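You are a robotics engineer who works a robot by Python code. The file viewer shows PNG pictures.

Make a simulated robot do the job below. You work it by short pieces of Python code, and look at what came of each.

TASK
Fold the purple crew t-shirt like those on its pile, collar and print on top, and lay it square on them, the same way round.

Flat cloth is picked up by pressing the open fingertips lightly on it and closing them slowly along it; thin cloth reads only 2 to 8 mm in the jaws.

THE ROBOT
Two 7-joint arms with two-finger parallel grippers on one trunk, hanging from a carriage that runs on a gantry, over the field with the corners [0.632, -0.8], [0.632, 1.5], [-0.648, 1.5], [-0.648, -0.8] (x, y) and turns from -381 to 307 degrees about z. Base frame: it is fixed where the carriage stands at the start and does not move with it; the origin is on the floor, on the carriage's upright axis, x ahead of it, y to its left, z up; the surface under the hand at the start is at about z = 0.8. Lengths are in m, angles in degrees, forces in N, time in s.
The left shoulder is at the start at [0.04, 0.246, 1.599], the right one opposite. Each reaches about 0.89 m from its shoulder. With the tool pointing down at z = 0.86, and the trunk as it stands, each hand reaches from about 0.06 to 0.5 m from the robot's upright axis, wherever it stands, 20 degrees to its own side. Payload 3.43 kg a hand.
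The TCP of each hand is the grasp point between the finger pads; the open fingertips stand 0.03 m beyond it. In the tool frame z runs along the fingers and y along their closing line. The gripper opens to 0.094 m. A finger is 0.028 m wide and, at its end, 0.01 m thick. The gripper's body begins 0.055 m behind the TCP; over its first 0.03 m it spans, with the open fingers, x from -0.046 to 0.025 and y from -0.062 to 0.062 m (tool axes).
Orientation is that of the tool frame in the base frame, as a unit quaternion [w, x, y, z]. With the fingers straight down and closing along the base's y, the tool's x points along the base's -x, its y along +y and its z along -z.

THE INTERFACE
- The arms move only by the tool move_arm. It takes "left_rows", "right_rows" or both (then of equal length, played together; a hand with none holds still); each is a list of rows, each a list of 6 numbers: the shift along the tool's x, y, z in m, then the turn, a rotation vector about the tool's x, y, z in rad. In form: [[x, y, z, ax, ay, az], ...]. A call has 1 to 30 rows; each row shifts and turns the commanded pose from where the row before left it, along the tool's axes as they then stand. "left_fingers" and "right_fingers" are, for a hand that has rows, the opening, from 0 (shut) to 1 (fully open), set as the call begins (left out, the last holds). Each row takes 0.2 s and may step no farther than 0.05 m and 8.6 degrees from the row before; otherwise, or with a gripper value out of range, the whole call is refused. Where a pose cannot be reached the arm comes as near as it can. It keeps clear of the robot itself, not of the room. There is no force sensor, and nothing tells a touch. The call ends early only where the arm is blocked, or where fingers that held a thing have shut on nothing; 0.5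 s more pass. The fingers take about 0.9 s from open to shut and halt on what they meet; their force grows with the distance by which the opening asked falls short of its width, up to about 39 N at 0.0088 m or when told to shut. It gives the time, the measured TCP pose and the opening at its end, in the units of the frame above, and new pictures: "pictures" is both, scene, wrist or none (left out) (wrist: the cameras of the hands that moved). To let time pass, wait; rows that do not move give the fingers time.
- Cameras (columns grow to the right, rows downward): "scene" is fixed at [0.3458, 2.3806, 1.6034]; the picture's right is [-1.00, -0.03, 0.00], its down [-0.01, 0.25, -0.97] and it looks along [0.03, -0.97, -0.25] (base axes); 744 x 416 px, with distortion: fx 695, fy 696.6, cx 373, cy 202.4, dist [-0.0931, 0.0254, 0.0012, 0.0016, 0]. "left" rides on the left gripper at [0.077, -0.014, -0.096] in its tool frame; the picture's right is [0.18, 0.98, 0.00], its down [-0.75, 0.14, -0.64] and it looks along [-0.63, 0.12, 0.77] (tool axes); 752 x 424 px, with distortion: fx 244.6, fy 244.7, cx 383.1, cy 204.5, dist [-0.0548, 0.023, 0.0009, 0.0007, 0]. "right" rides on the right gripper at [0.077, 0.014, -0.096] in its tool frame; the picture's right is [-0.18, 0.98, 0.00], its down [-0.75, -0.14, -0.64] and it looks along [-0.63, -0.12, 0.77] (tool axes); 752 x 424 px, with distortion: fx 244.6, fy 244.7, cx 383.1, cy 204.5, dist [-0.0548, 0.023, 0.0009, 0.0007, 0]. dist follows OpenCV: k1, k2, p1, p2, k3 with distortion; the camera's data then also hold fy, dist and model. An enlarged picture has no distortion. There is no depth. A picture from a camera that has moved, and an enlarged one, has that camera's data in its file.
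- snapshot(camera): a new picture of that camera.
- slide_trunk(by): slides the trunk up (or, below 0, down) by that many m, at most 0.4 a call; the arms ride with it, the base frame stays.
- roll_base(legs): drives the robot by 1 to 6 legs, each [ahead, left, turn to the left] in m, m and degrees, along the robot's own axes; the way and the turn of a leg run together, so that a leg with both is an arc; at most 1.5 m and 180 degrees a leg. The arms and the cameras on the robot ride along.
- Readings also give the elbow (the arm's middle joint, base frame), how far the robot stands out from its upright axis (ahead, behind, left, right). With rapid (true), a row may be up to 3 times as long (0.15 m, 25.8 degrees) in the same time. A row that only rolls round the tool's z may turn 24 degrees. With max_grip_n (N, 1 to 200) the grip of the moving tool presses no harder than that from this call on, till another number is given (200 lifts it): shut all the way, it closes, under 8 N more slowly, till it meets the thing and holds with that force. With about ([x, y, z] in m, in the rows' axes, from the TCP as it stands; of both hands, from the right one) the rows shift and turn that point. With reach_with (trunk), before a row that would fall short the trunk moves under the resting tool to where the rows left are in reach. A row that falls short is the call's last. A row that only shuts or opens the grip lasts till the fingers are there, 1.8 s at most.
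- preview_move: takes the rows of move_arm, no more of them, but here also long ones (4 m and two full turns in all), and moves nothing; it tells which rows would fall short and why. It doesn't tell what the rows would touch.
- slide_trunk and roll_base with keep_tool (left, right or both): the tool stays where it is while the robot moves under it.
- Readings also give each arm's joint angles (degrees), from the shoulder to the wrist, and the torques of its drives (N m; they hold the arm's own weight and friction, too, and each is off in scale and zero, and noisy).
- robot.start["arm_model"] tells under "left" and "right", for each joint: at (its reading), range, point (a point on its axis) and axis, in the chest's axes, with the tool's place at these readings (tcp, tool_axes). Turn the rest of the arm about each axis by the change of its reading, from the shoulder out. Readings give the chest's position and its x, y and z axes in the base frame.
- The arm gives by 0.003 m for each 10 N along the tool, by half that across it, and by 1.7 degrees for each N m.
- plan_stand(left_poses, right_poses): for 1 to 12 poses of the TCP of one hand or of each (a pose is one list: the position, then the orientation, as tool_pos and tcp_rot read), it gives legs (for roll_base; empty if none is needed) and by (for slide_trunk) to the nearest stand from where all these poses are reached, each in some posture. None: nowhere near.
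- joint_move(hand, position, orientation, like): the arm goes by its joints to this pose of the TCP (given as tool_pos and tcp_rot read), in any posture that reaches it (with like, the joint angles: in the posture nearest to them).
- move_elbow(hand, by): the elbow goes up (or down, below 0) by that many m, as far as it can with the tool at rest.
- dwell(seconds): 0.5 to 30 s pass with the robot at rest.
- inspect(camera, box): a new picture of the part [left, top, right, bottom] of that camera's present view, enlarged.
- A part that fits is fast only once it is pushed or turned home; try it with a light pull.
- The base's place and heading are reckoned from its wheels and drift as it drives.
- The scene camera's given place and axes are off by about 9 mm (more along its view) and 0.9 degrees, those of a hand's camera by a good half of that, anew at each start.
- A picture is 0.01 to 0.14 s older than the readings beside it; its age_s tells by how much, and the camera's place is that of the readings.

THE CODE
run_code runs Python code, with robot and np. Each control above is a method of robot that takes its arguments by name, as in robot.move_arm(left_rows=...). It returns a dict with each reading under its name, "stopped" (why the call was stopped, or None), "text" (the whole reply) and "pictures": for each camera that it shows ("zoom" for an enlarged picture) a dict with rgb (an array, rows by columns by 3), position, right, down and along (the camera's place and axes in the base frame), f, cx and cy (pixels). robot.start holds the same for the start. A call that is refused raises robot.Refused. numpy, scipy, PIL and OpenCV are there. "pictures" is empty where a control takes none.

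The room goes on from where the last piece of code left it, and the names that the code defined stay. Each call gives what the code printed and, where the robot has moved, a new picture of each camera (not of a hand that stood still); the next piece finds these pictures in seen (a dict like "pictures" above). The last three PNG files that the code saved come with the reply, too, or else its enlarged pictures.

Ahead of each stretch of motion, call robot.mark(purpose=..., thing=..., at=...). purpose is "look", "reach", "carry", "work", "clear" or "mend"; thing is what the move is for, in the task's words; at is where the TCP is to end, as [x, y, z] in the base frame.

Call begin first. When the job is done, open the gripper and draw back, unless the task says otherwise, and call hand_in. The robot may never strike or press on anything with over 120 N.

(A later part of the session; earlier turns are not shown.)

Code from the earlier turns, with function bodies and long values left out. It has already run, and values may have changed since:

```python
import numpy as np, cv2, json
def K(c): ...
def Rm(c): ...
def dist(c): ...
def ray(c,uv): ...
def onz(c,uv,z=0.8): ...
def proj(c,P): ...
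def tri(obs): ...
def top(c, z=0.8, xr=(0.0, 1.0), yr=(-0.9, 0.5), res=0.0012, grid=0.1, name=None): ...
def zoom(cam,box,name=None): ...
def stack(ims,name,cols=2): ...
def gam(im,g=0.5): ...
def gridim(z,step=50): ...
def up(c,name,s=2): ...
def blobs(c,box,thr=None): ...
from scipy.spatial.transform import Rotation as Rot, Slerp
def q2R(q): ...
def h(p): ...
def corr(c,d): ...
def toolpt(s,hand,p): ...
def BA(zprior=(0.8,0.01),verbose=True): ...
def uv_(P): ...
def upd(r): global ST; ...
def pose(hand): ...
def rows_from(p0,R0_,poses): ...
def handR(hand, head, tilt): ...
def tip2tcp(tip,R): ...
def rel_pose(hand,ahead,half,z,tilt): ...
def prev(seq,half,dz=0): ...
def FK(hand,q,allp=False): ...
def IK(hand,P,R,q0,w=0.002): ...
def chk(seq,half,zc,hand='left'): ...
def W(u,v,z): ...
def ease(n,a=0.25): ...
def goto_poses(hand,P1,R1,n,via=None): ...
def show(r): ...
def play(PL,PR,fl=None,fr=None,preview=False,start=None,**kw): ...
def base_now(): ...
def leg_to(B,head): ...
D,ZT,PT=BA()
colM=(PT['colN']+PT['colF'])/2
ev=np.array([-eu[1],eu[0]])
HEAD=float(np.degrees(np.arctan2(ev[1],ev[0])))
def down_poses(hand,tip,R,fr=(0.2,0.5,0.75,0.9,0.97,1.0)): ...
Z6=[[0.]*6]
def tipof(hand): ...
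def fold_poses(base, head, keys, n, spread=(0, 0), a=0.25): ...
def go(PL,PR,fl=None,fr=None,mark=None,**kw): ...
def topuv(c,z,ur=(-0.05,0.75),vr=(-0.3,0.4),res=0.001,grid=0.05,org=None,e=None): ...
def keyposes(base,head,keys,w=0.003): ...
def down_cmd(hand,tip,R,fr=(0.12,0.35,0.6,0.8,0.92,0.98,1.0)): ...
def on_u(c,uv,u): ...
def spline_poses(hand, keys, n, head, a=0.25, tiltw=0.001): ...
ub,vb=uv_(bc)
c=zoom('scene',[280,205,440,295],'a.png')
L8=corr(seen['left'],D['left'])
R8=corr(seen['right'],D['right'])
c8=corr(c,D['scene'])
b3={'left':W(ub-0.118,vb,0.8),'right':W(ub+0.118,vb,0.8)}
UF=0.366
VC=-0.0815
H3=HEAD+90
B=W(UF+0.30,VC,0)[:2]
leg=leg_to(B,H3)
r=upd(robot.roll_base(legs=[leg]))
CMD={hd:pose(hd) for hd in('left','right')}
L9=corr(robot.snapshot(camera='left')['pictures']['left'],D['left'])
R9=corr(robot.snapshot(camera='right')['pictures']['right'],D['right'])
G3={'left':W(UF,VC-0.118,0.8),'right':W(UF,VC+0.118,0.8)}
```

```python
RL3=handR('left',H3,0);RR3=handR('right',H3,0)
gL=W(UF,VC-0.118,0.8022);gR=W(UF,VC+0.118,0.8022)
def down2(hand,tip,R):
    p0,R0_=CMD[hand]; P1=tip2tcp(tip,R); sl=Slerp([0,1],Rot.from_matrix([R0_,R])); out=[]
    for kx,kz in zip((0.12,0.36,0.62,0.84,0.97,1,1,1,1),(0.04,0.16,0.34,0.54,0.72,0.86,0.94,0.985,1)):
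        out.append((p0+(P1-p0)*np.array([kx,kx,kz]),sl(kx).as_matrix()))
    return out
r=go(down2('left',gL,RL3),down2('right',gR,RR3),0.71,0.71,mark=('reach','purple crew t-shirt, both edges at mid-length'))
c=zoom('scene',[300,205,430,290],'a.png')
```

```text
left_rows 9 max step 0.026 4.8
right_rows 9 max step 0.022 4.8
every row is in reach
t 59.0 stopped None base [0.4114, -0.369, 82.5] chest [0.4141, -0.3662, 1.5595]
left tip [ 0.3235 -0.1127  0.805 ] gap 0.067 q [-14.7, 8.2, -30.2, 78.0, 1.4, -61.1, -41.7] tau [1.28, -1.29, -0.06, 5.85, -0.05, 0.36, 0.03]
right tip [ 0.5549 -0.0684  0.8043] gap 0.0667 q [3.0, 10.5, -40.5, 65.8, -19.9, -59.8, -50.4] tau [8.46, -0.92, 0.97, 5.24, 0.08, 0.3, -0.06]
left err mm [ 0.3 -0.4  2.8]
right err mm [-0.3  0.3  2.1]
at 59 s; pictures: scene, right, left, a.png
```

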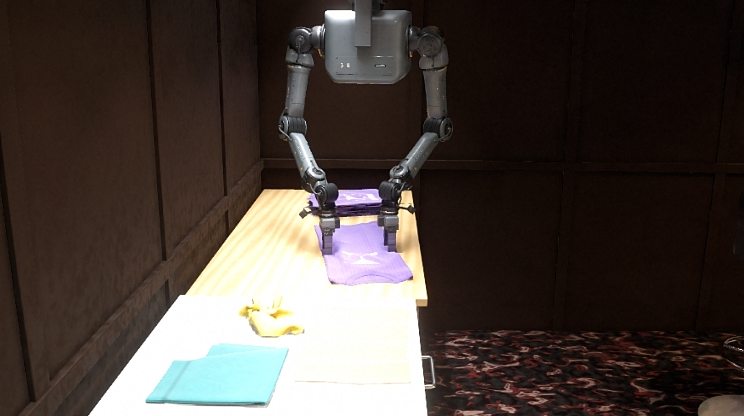

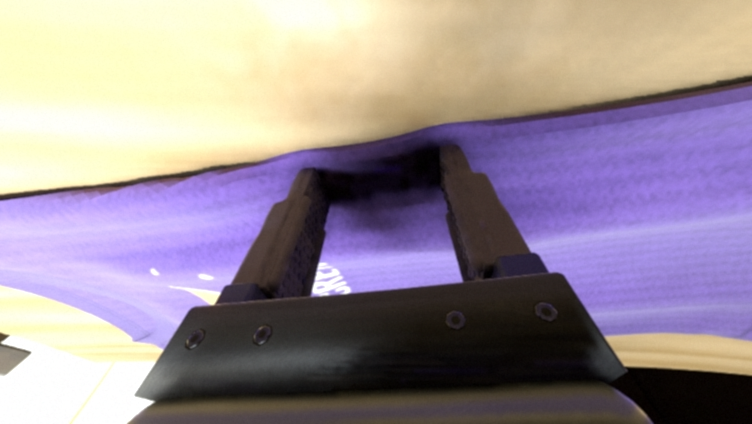

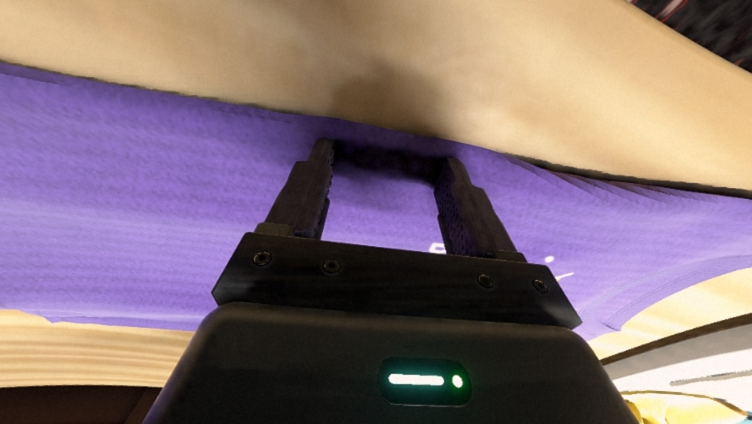

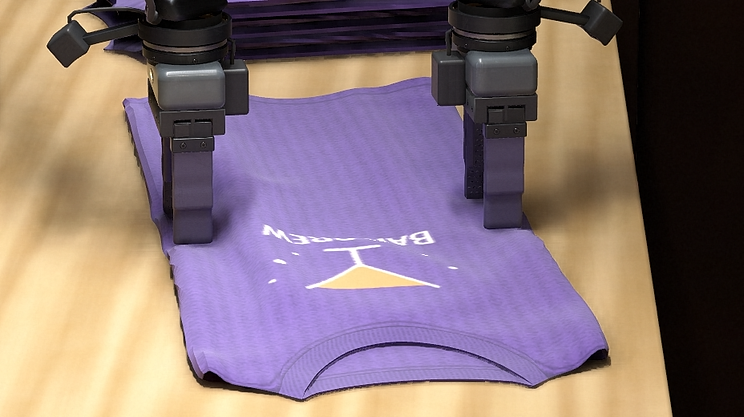

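```python
r=upd(robot.move_arm(left_rows=Z6,right_rows=Z6,left_fingers=0,right_fingers=0,max_grip_n=7)); show(r)
a=zoom('left',[320,90,470,200]);b=zoom('right',[300,95,450,205]);c=zoom('scene',[300,205,430,290])
stack([gam(a['rgb'],0.6),gam(b['rgb'],0.6),c['rgb']],'a.png')
```

```text
t 64.2 stopped None base [0.4114, -0.3689, 82.5] chest [0.4143, -0.3658, 1.5591]
left tip [ 0.324  -0.1113  0.805 ] gap 0.0109 q [-14.6, 8.2, -30.3, 78.0, 1.3, -61.1, -41.5] tau [0.39, -0.7, -0.04, 5.43, -0.15, 0.01, -0.01]
right tip [ 0.5544 -0.0668  0.8047] gap 0.0081 q [3.1, 10.6, -40.7, 66.0, -19.7, -59.8, -50.1] tau [7.08, -0.4, 0.21, 5.86, -0.09, -0.04, 0.0]
at 64 s; pictures: scene, right, left, a.png
```

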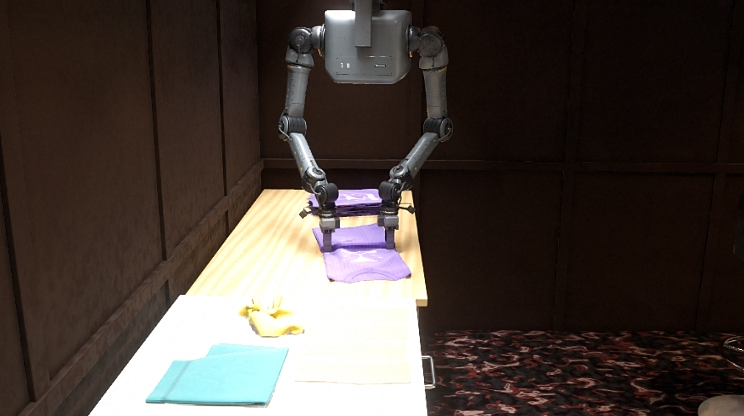

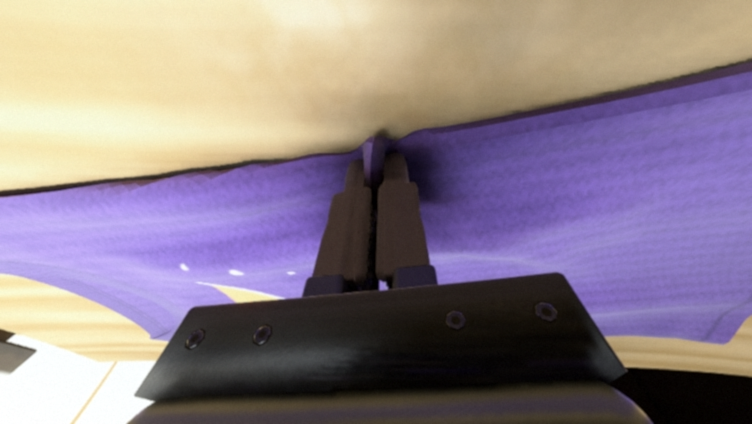

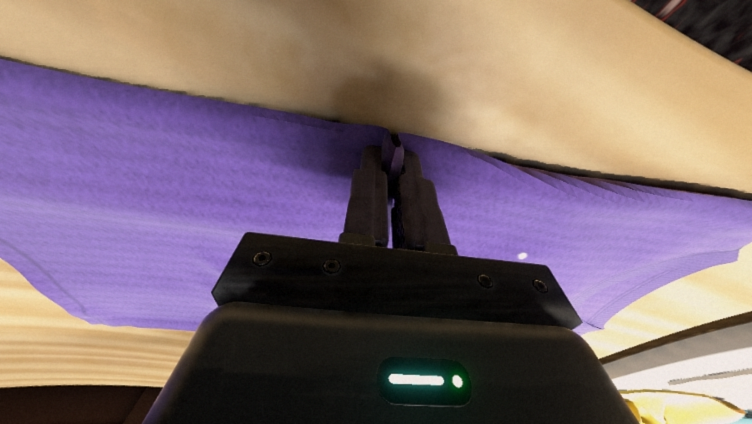

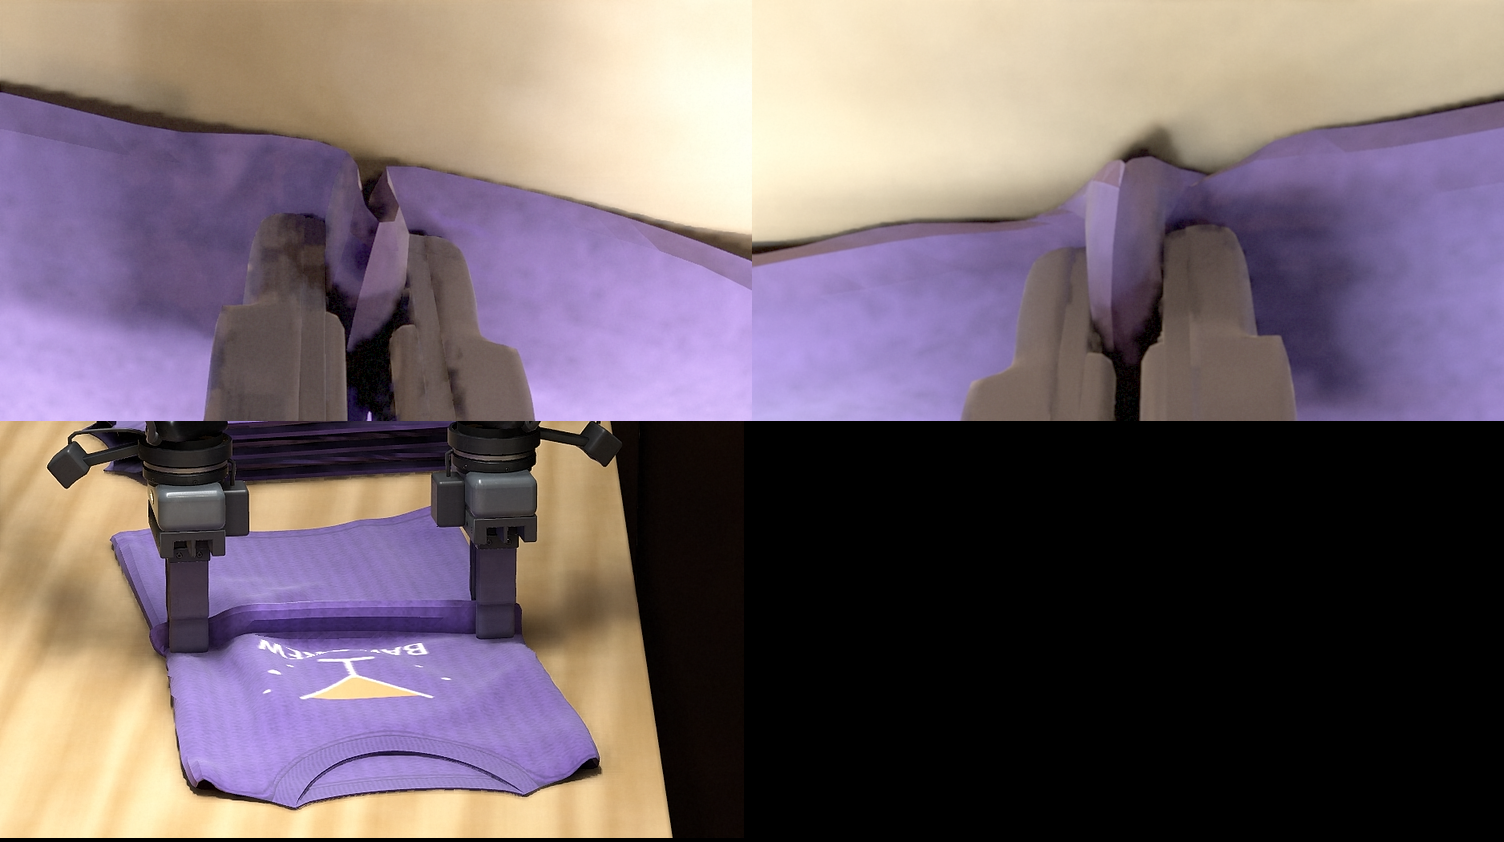

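```python
b=zoom('right',[335,115,415,195]);d=zoom('scene',[312,228,352,262]);e=zoom('scene',[372,228,412,262])
f2=lambda z,g:cv2.resize(gam(z['rgb'],g),None,fx=1.7,fy=1.7,interpolation=cv2.INTER_CUBIC)[:,300:1000]
stack([f2(b,0.5),f2(d,0.6),f2(e,0.6)],'a.png',cols=3)
```

```text
at 64 s; pictures: none, as the robot has not moved
```

View /workdir/runs/start0/a.png

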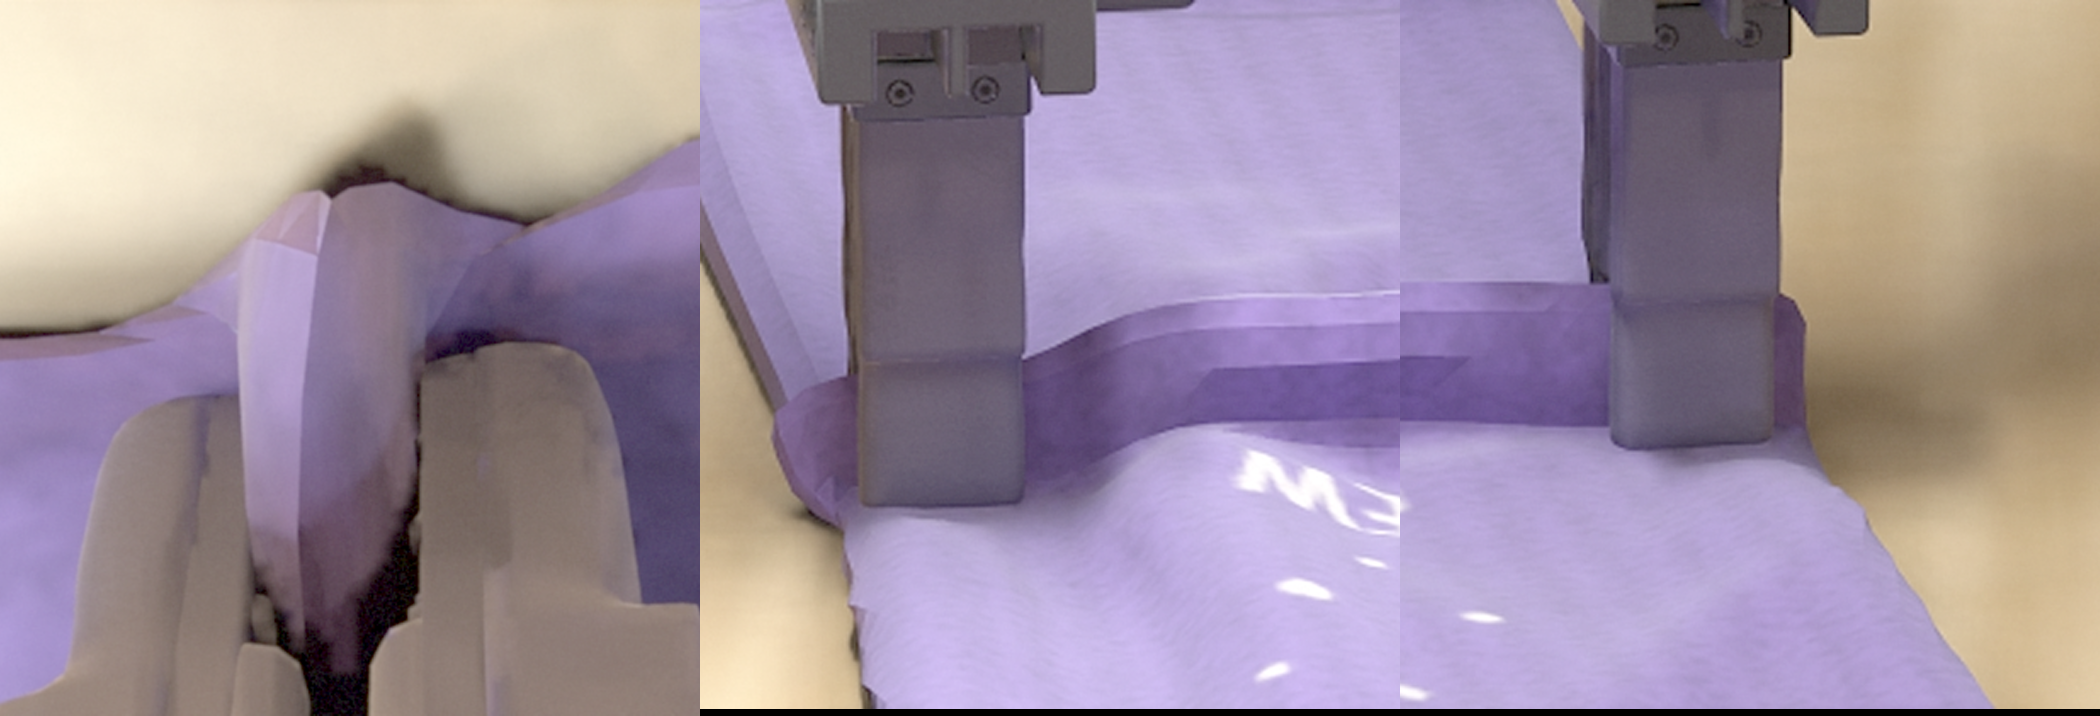

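```python
PL,PR=fold_poses(G3,H3,[(0.0,0.8022,0),(0.008,0.835,0),(0.04,0.89,4)],6,spread=(0,0.002))
PL=[CMD['left']]*2+PL;PR=[CMD['right']]*2+PR
r=go(PL,PR,0,0,mark=('work','purple crew t-shirt: fold in half'),max_grip_n=30)
a=zoom('left',[250,50,540,215]);b=zoom('right',[230,50,520,215]);c=zoom('scene',[300,200,430,285])
stack([gam(a['rgb'],0.6),gam(b['rgb'],0.6),c['rgb']],'a.png')
```

```text
left_rows 8 max step 0.02 1.7
right_rows 8 max step 0.02 1.7
every row is in reach
t 66.3 stopped None base [0.4114, -0.3689, 82.5] chest [0.4142, -0.3662, 1.5591]
left tip [ 0.3145 -0.0742  0.8905] gap 0.0077 q [-17.0, 13.0, -29.4, 96.4, 0.8, -72.6, -40.8] tau [2.36, -0.76, 0.47, 8.58, 0.06, 0.03, 0.02]
right tip [ 0.5502 -0.0293  0.8902] gap 0.0062 q [0.3, 11.5, -33.3, 83.2, -27.9, -71.1, -47.2] tau [9.7, -1.77, 1.21, 9.0, 0.08, -0.04, 0.0]
left err mm [ 0.5 -0.7  0.5]
right err mm [ 0.6 -0.2  0.2]
at 66 s; pictures: scene, right, left, a.png
```

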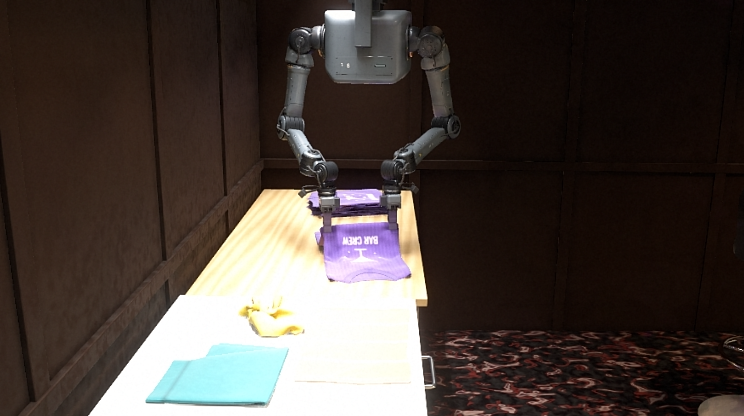

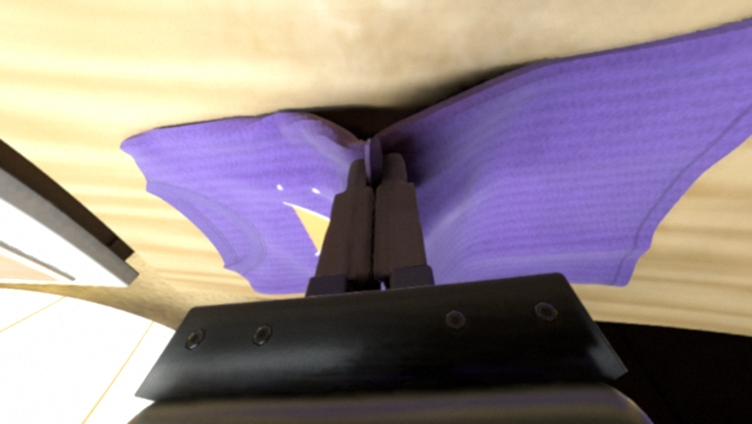

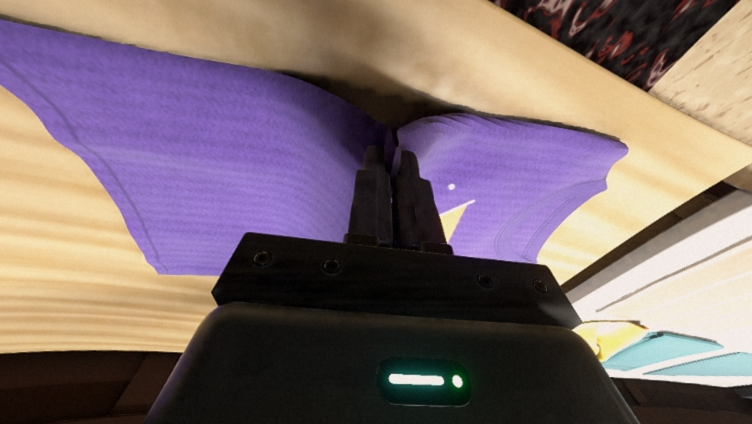

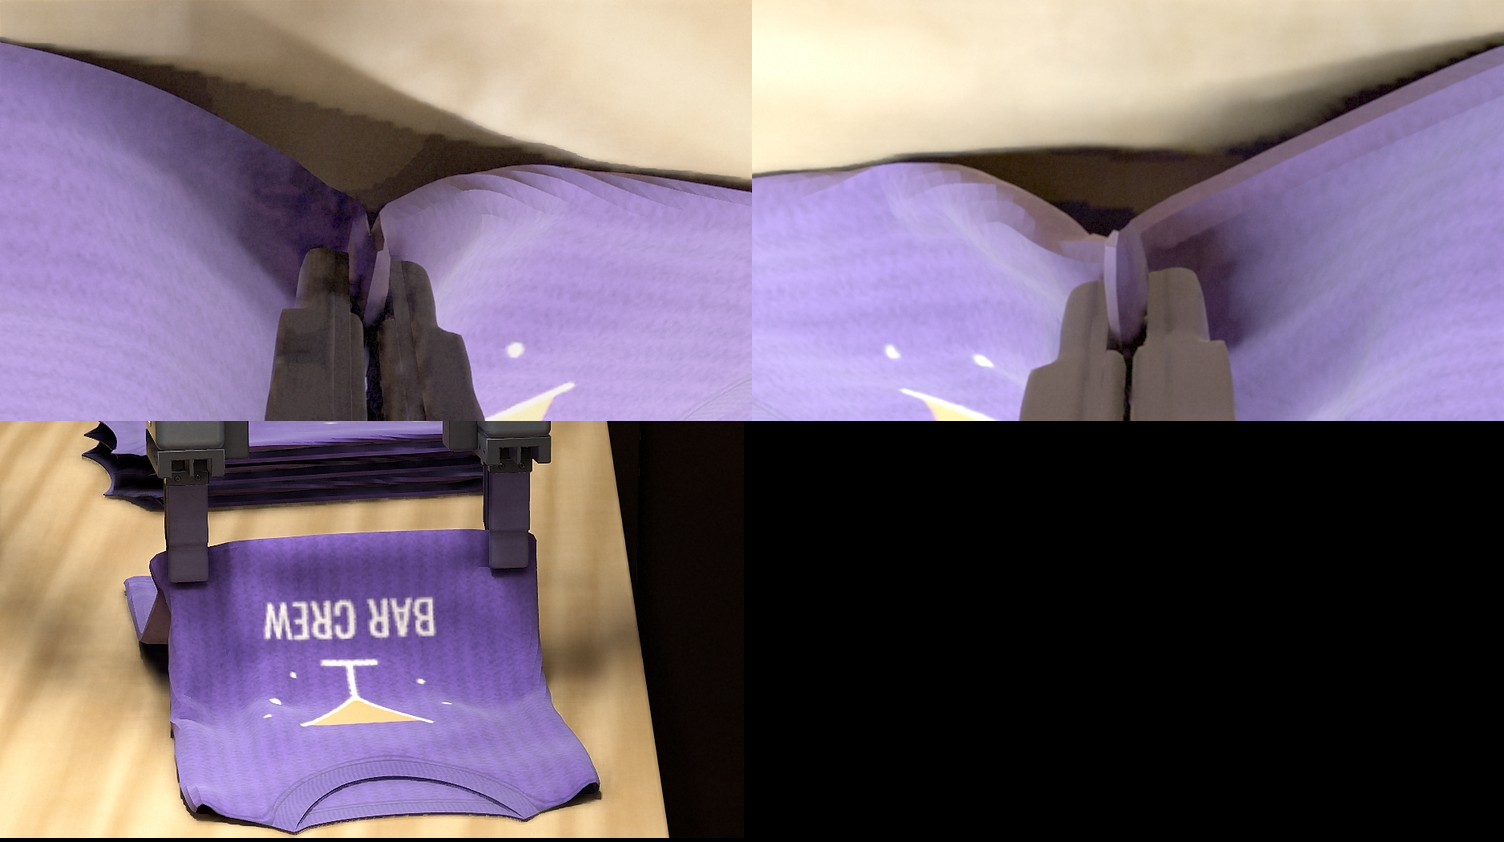

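```python
PL,PR=fold_poses(G3,H3,[(0.04,0.89,4),(0.11,0.98,9),(0.17,1.07,14),(0.195,1.14,17),(0.20,1.22,20)],20,spread=(0.002,0.002))
r=go(PL,PR,0,0,mark=('work','purple crew t-shirt: fold in half'))
a=zoom('left',[250,20,540,215]);b=zoom('right',[230,20,520,215]);c=zoom('scene',[270,150,450,300])
stack([gam(a['rgb'],0.6),gam(b['rgb'],0.6),c['rgb']],'a.png')
```

```text
left_rows 20 max step 0.024 1.1
right_rows 20 max step 0.024 1.1
every row is in reach
t 71.5 stopped None base [0.4114, -0.3689, 82.5] chest [0.4142, -0.3663, 1.559]
left tip [0.2842 0.0829 1.2195] gap 0.0077 q [3.2, 11.3, -19.2, 129.9, -1.5, -113.5, -50.1] tau [8.9, -0.87, 2.75, 7.83, 0.11, 0.27, -0.03]
right tip [0.5204 0.1278 1.2196] gap 0.0062 q [14.1, -7.1, -21.7, 110.0, -9.4, -106.2, -77.2] tau [16.63, -6.46, -0.17, 9.45, -0.03, 0.33, -0.05]
left err mm [-0.  -0.8 -0.5]
right err mm [ 0.4 -0.3 -0.4]
at 72 s; pictures: scene, right, left, a.png
```

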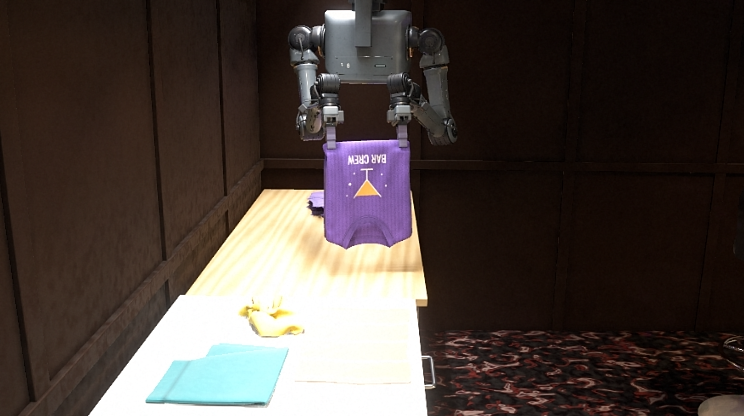

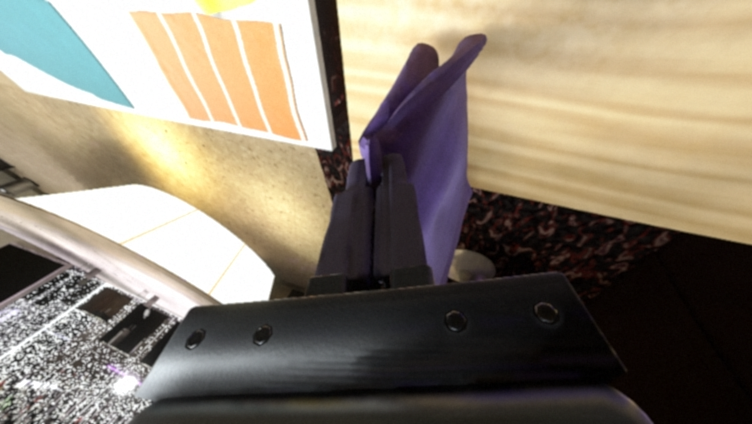

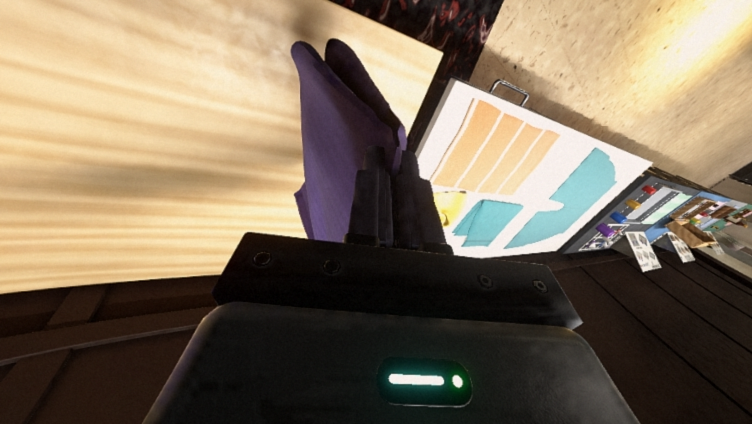

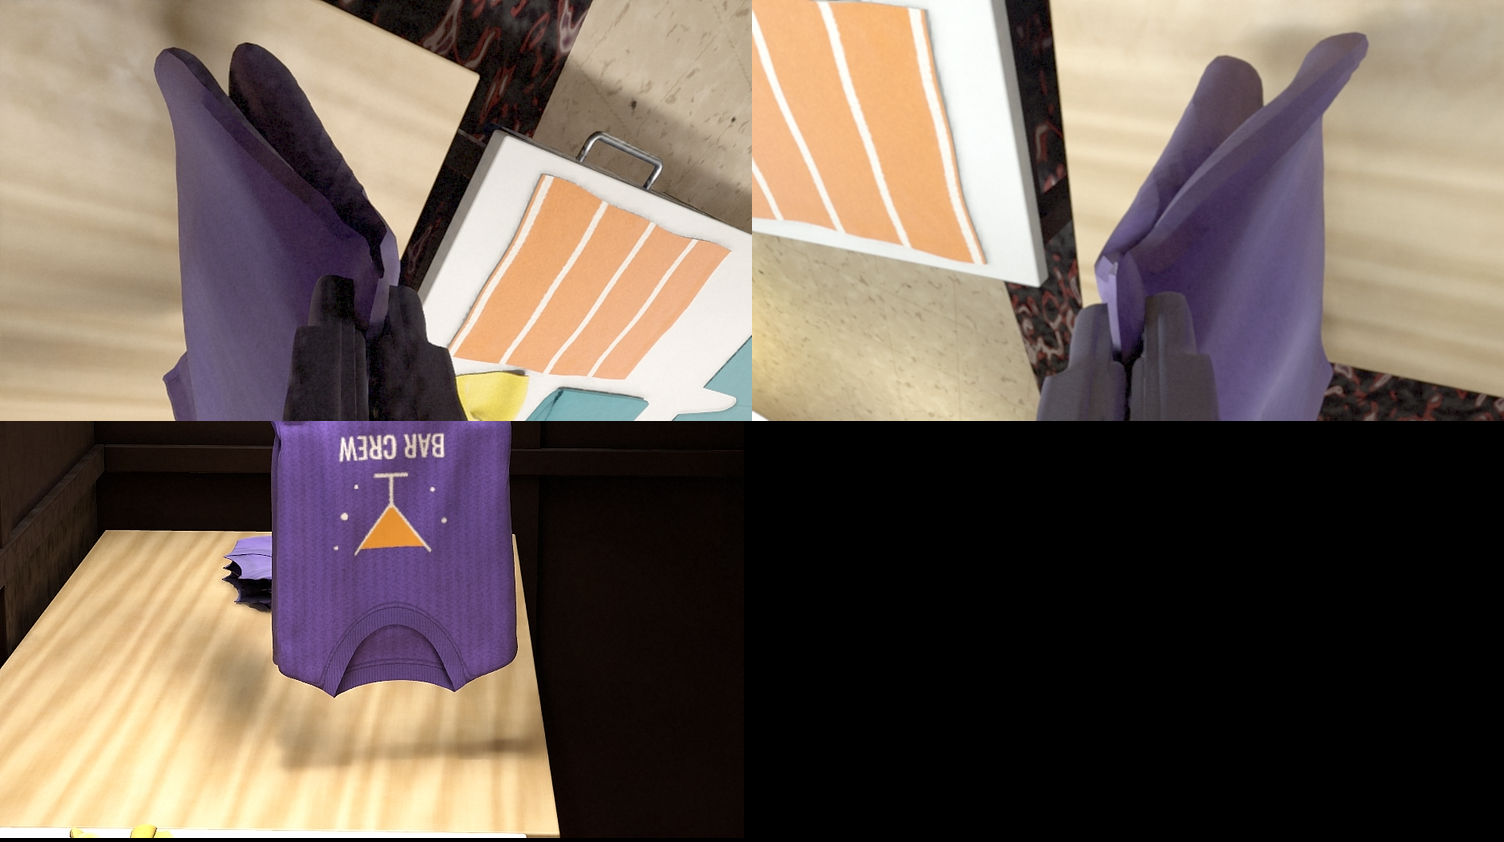

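```python
LA=corr(seen['left'],D['left']);RA=corr(seen['right'],D['right']);cA=corr(c,D['scene'])
def on_v(c,uv,v):
    d_=ray(c,uv); o=np.array(c['position']); t=(v-(o[:2]-colM[:2])@ev)/(d_[:2]@ev); P=o+t*d_; return uv_(P),P[2].round(4)
print('tips',uv_(tipof('left')),uv_(tipof('right')))
print('L hem',on_v(LA,(297,41),-0.221),'L sh',on_v(LA,(333,38),-0.221),'R hem',on_v(RA,(481,35),0.058),'R sh',on_v(RA,(421,43),0.058))
print('collar',on_u(cA,(334,697-421),0.17),on_u(cA,(455,691-421),0.17),'sh',on_u(cA,(280,672-421),0.17),on_u(cA,(512,660-421),0.17),'hem',on_u(cA,(273,662-421),0.21))
for off in (0.0,0.04,0.08):
    s0=0.20+off
    keys=[(s0,1.18,21),(s0-0.03,1.14,23),(s0-0.17,1.02,33),(s0-0.29,0.915,42),(s0-0.335,0.877,45),(s0-0.36,0.902,45),(s0-0.40,0.96,35),(s0-0.40,1.02,20)]
    play(*keyposes(G3,H3,keys,0.002),preview=True,start=CMD)
```

```text
tips [ 0.1668 -0.2017] [0.1664 0.0388]
L hem (array([ 0.1919, -0.221 ]), np.float64(0.92)) L sh (array([ 0.1245, -0.221 ]), np.float64(0.8361)) R hem (array([0.2029, 0.058 ]), np.float64(0.8938)) R sh (array([0.114, 0.058]), np.float64(0.8847))
collar (array([ 0.17  , -0.0102]), np.float64(0.8723)) (array([ 0.17 , -0.162]), np.float64(0.8725)) sh (array([0.17  , 0.0561]), np.float64(0.9077)) (array([ 0.17  , -0.2339]), np.float64(0.9094)) hem (array([0.21  , 0.0606]), np.float64(0.9086))
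left_rows 8 max step 0.189 15.0
right_rows 8 max step 0.189 15.0
every row is in reach
left_rows 8 max step 0.189 15.0
right_rows 8 max step 0.189 15.0
every row is in reach
left_rows 8 max step 0.189 15.0
right_rows 8 max step 0.189 15.0
every row is in reach
at 73 s; pictures: scene
```

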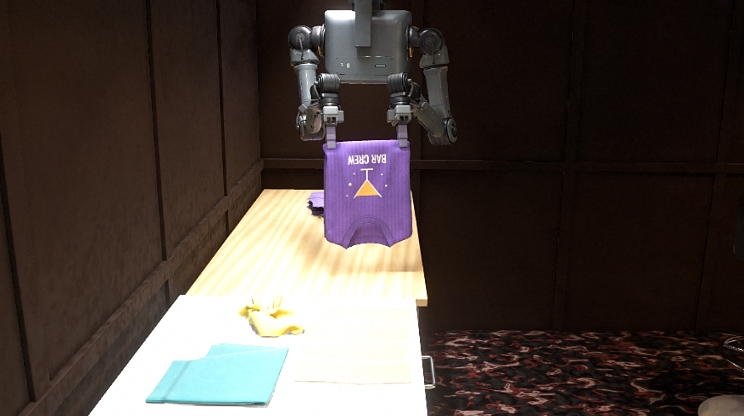

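```python
PH=14.0; PF=np.array([0.346,-0.750]); pe=np.array([np.cos(np.radians(PH)),np.sin(np.radians(PH))])
bc,bh=base_now(); mid=(tipof('left')+tipof('right'))[:2]/2
def rot2(a): a=np.radians(a); return np.array([[np.cos(a),-np.sin(a)],[np.sin(a),np.cos(a)]])
rel=rot2(-bh)@(mid-bc); hT=bh+PH-H3; tgt=PF+0.35*pe; BT=tgt-rot2(hT)@rel
def leg_between(c,h0,B,head):
    phi=np.radians(head-h0); a=np.radians(h0)+phi/2; d=np.array(B)-c; s=np.sinc(phi/2/np.pi)
    return [float((d[0]*np.cos(a)+d[1]*np.sin(a))/s),float((-d[0]*np.sin(a)+d[1]*np.cos(a))/s),float(np.degrees(phi))]
M=(bc+BT)/2+[-0.025,0.012]; hM=(bh+hT)/2
legs=[leg_between(bc,bh,M,hM),leg_between(M,hM,BT,hT)]; print(rel,BT,hT,legs)
robot.mark(purpose='carry',thing='purple crew t-shirt, to its pile',at=[float(tgt[0]),float(tgt[1]),1.248])
r=upd(robot.roll_base(legs=legs)); show(r); print(base_now())
CMD={hd:pose(hd) for hd in('left','right')}
Lb=robot.snapshot(camera='left')['pictures']['left'];Rb=robot.snapshot(camera='right')['pictures']['right']
c=zoom('scene',[280,105,420,230],'a.png')
```

```text
[0.46604454 0.07343959] [ 0.21545562 -0.70472089] -4.165457388431406 [[-0.2026892857925318, 0.032734749374746894, -43.327624204754606], [-0.12845566424923774, -0.15410874812058617, -43.327624204754606]]
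t 77.3 stopped None base [0.2152, -0.7095, -4.2] chest [0.2148, -0.7092, 1.559]
left tip [ 0.6563 -0.5522  1.2201] gap 0.0074 q [3.3, 11.3, -19.2, 129.9, -1.5, -113.4, -50.0] tau [7.63, -0.77, 2.24, 8.46, -0.05, 0.35, -0.05]
right tip [ 0.7144 -0.7852  1.2197] gap 0.0062 q [14.1, -7.0, -21.9, 110.0, -9.4, -106.0, -76.9] tau [16.55, -5.41, -0.32, 8.91, 0.09, 0.28, 0.05]
(array([ 0.2148, -0.7092]), np.float64(-4.0713295739233395))
at 77 s; pictures: scene, right, left, a.png
```

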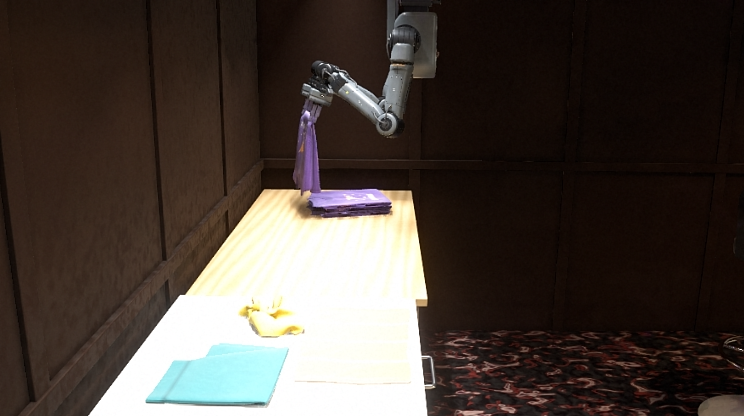

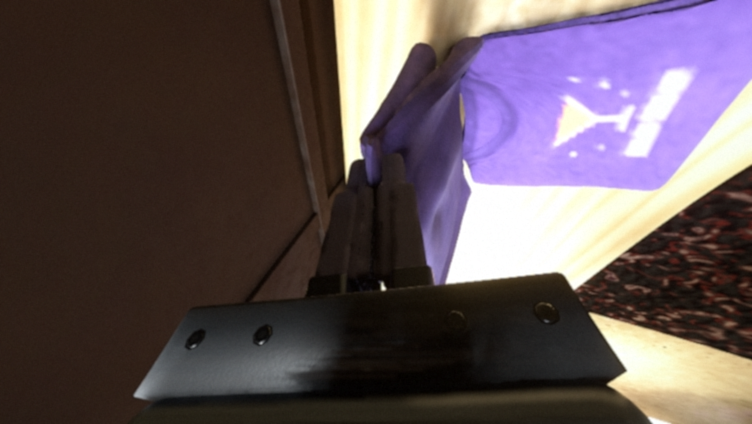

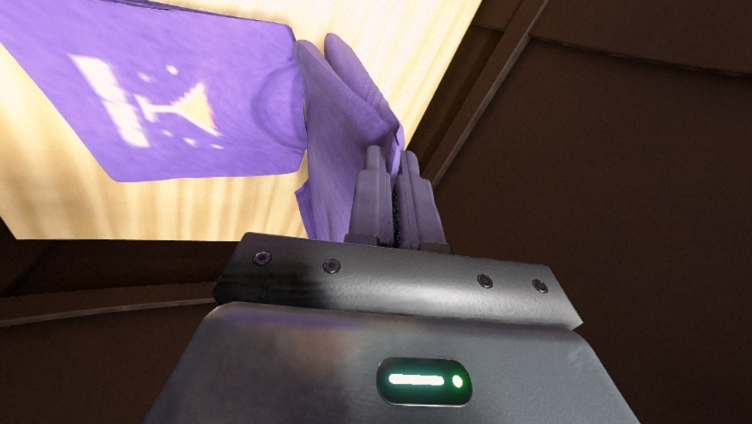

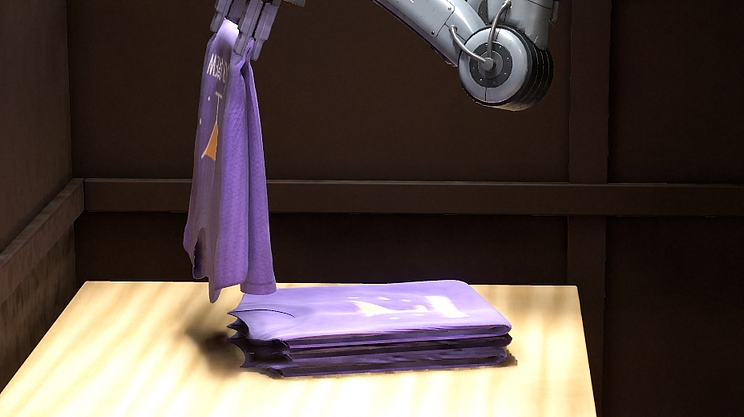

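```python
LB=corr(seen['left'],D['left']);RB=corr(seen['right'],D['right']);cB=corr(c,D['scene'])
kw=dict(ur=(-0.08,0.42),vr=(-0.2,0.2),res=0.00067,org=PF,e=pe)
stack([topuv(LB,0.852,**kw),topuv(RB,0.852,**kw)],'a.png')
a=zoom('left',[0,0,340,192]);b=zoom('right',[420,0,752,192]);d=zoom('scene',[285,160,400,225]);e=zoom('scene',[285,150,345,205])
stack([a['rgb'],b['rgb'],gam(d['rgb'],0.8),gam(e['rgb'],0.7)],'b.png')
```

```text
at 79 s; pictures: a.png, b.png
```

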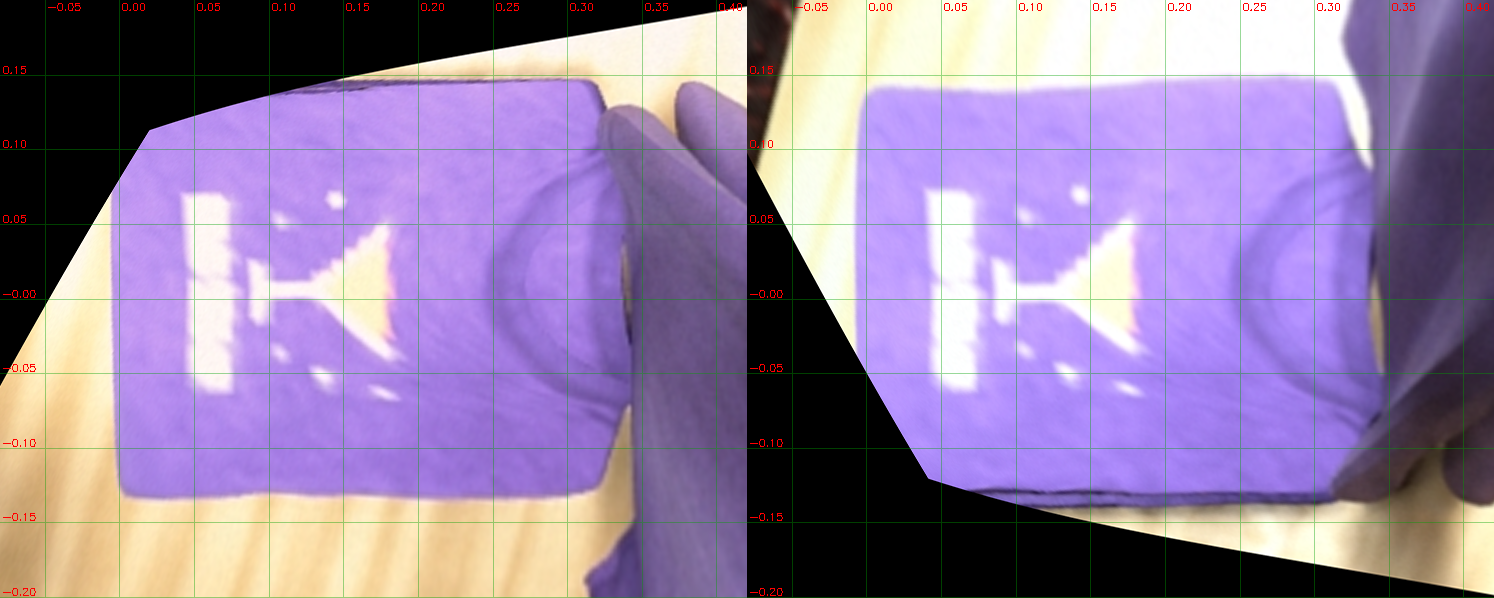

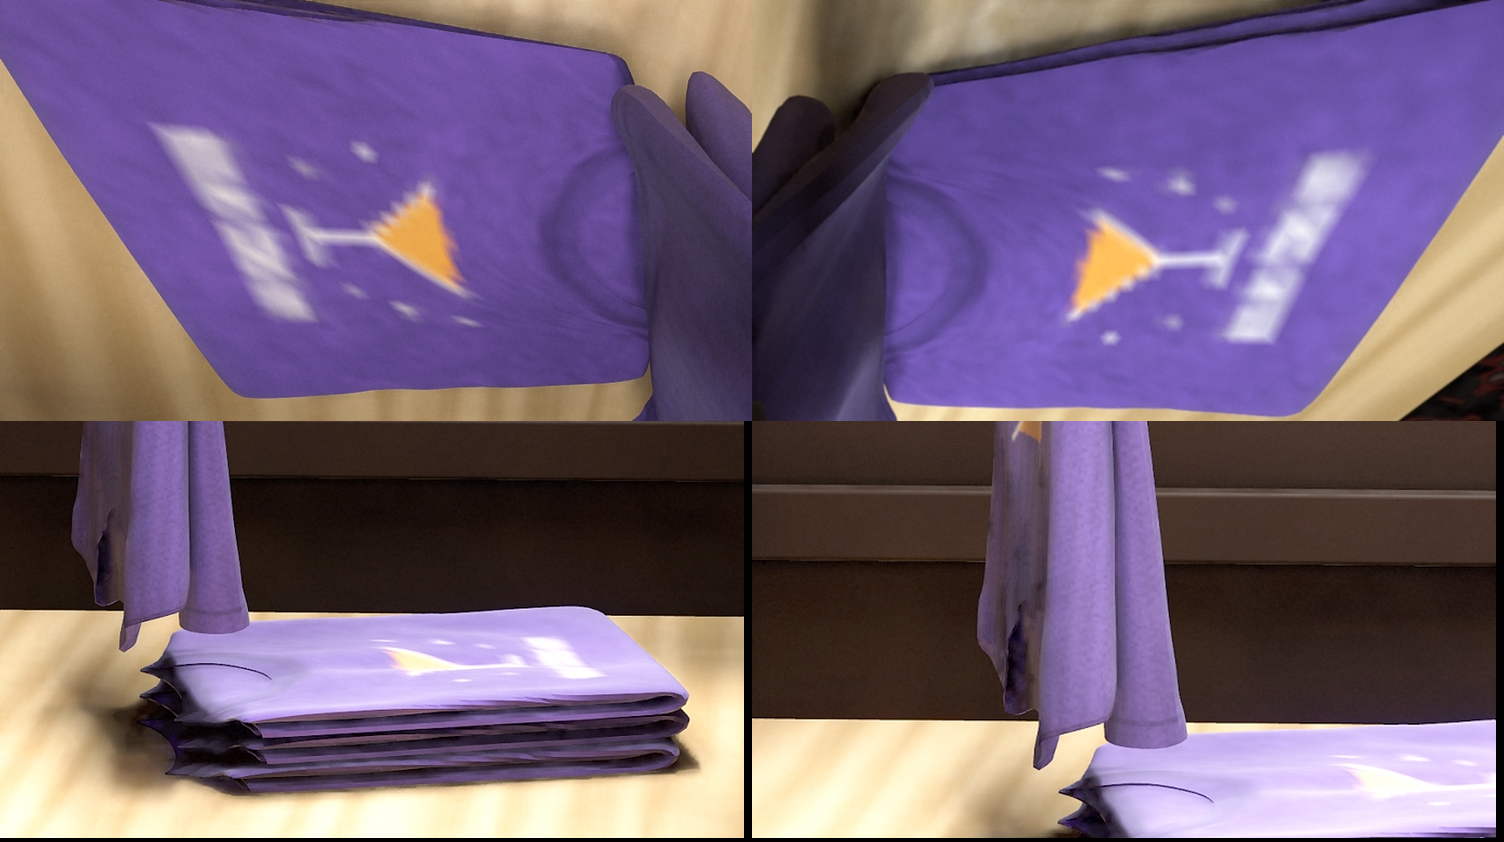

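```python
pl=np.array([-pe[1],pe[0]]); PF2=PF-0.005*pe+0.004*pl; PH2=14.8
pe2=np.array([np.cos(np.radians(PH2)),np.sin(np.radians(PH2))]); pl2=np.array([-pe2[1],pe2[0]])
def PW(s,l,z): return np.array([*(PF2+s*pe2+l*pl2),z])
def ps_(P): d=np.array(P)[:2]-PF2; return np.array([d@pe2,d@pl2]).round(4)
print(ps_(tipof('left')),ps_(tipof('right')))
P={}
for hd,l in(('left',0.12),('right',-0.12)):
    t0=CMD[hd][0]+0.03*CMD[hd][1][:,2]
    keys=[(t0,20),(PW(0.361,l,1.178),21),(PW(0.35,l,1.155),22),(PW(0.31,l,1.123),25),(PW(0.19,l,1.02),34),(PW(0.08,l,0.92),42),(PW(0.027,l,0.874),45)]
    P[hd]=spline_poses(hd,keys,26,PH2,a=0.2,tiltw=0)
r=go(P['left'],P['right'],0,0,mark=('carry','purple crew t-shirt, onto its pile'))
c=zoom('scene',[285,160,410,230],'a.png')
```

```text
[0.3554 0.1079] [ 0.3522 -0.1322]
left_rows 26 max step 0.024 1.4
right_rows 26 max step 0.024 1.4
every row is in reach
t 83.5 stopped stopped in row 13 (right hand): the arm was blocked; the commanded pose is now the measured one base [0.2151, -0.7097, -4.2] chest [0.2149, -0.709, 1.5591]
left tip [ 0.5425 -0.5702  1.0653] gap 0.0074 q [23.5, 47.0, -80.8, 126.8, -13.7, -88.8, 24.1] tau [6.33, 3.17, 5.12, 8.0, 0.53, -0.33, -0.09]
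right tip [ 0.6056 -0.7993  1.0656] gap 0.0062 q [-3.2, 24.0, -43.4, 116.8, 0.6, -70.9, -59.3] tau [6.64, 1.24, 2.55, 10.13, 0.27, 0.4, -0.01]
left err mm [212.7  55.7 196. ]
right err mm [214.6  58.6 196.3]
at 84 s; pictures: scene, right, left, a.png
```

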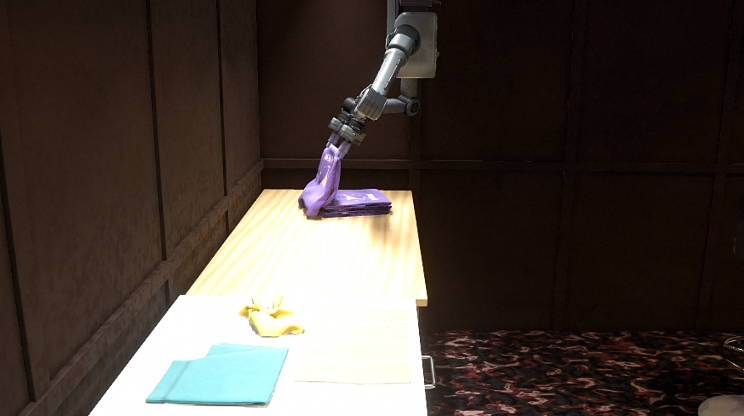

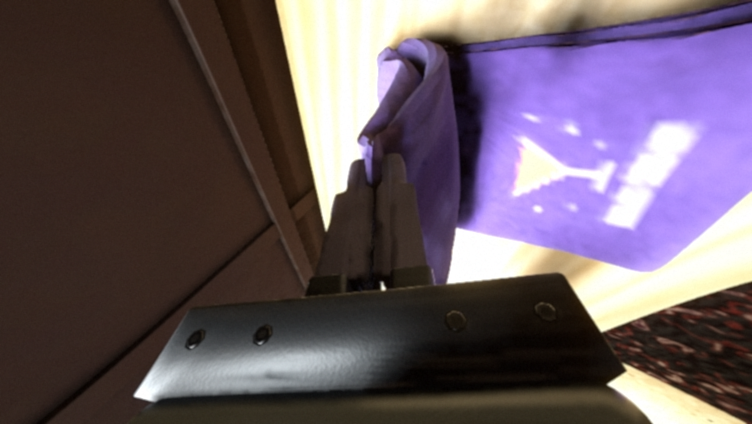

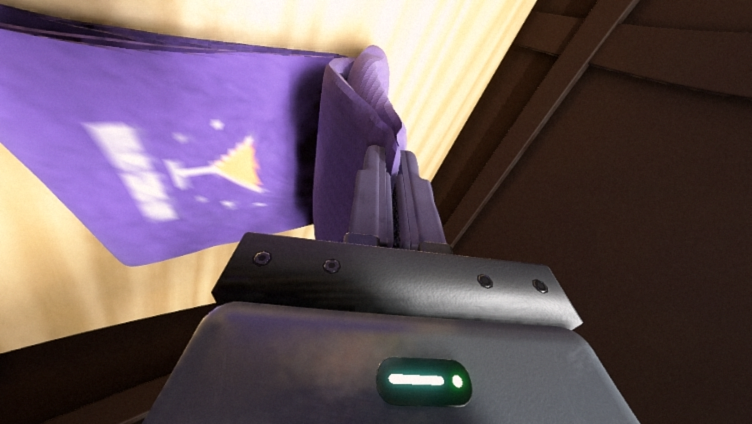

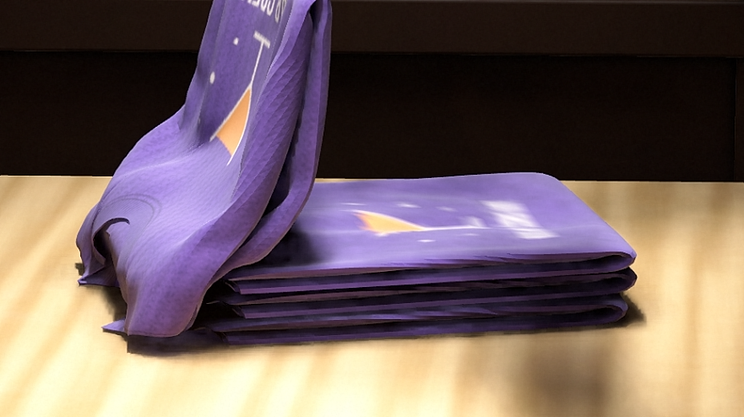

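```python
print(r['text'])
a=zoom('scene',[320,10,470,160]); b=zoom('scene',[280,160,370,230])
stack([gam(a['rgb'],0.6),gam(b['rgb'],0.8)],'a.png')
print(ps_(tipof('left')),ps_(tipof('right')))
# end wall: rail seen by left hand camera (before) and scene
SC=corr(seen['scene'],D['scene'])
for p in [(260,160),(262,188),(440,330),(700,333)]:
    print(p,onz(SC,p,0.0).round(3),onz(SC,p,0.8).round(3))
```

```text
t: 83.5
left_tool_pos: [0.5278, -0.5741, 1.0912]
left_tcp_rot: [0.161, 0.586, 0.766, 0.207]
left_finger_gap: 0.0074
left_joint angles: [23.5, 47.0, -80.8, 126.8, -13.7, -88.8, 24.1]
left_joint torques: [6.33, 3.17, 5.12, 8.0, 0.53, -0.33, -0.09]
left_elbow: [0.394, -0.248, 1.329]
right_tool_pos: [0.591, -0.8033, 1.0915]
right_tcp_rot: [-0.208, 0.764, -0.589, 0.158]
right_finger_gap: 0.0062
right_joint angles: [-3.2, 24.0, -43.4, 116.8, 0.6, -70.9, -59.3]
right_joint torques: [6.64, 1.24, 2.55, 10.13, 0.27, 0.4, -0.01]
right_elbow: [0.233, -1.076, 1.24]
left joints allow a turn about the tool's z of: [230.0, -200.0]
right joints allow a turn about the tool's z of: [120.0, -250.0]
trunk travel left (down, up): [-0.712, 0.069]
robot x, y, heading: [0.2151, -0.7097, -4.2]
stands out: [0.41, 0.09, 0.54, 0.44]
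chest position: [0.2149, -0.709, 1.5591]
chest axes: [[0.9975, -0.0714, 0.0003], [0.0714, 0.9975, 0.0004], [-0.0003, -0.0004, 1.0]]
stopped in row 13 (right hand): the arm was blocked; the commanded pose is now the measured one
[0.2408 0.1195] [ 0.2433 -0.1181]
(260, 160) [ 1.912 -6.148  0.   ] [ 1.131 -1.905  0.8  ]
(262, 188) [ 1.615 -4.59   0.   ] [ 0.981 -1.122  0.8  ]
(440, 330) [ 0.033 -1.156 -0.   ] [0.187 0.603 0.8  ]
(700, 333) [-1.405 -1.127  0.   ] [-0.535  0.617  0.8  ]
at 84 s; pictures: a.png
```

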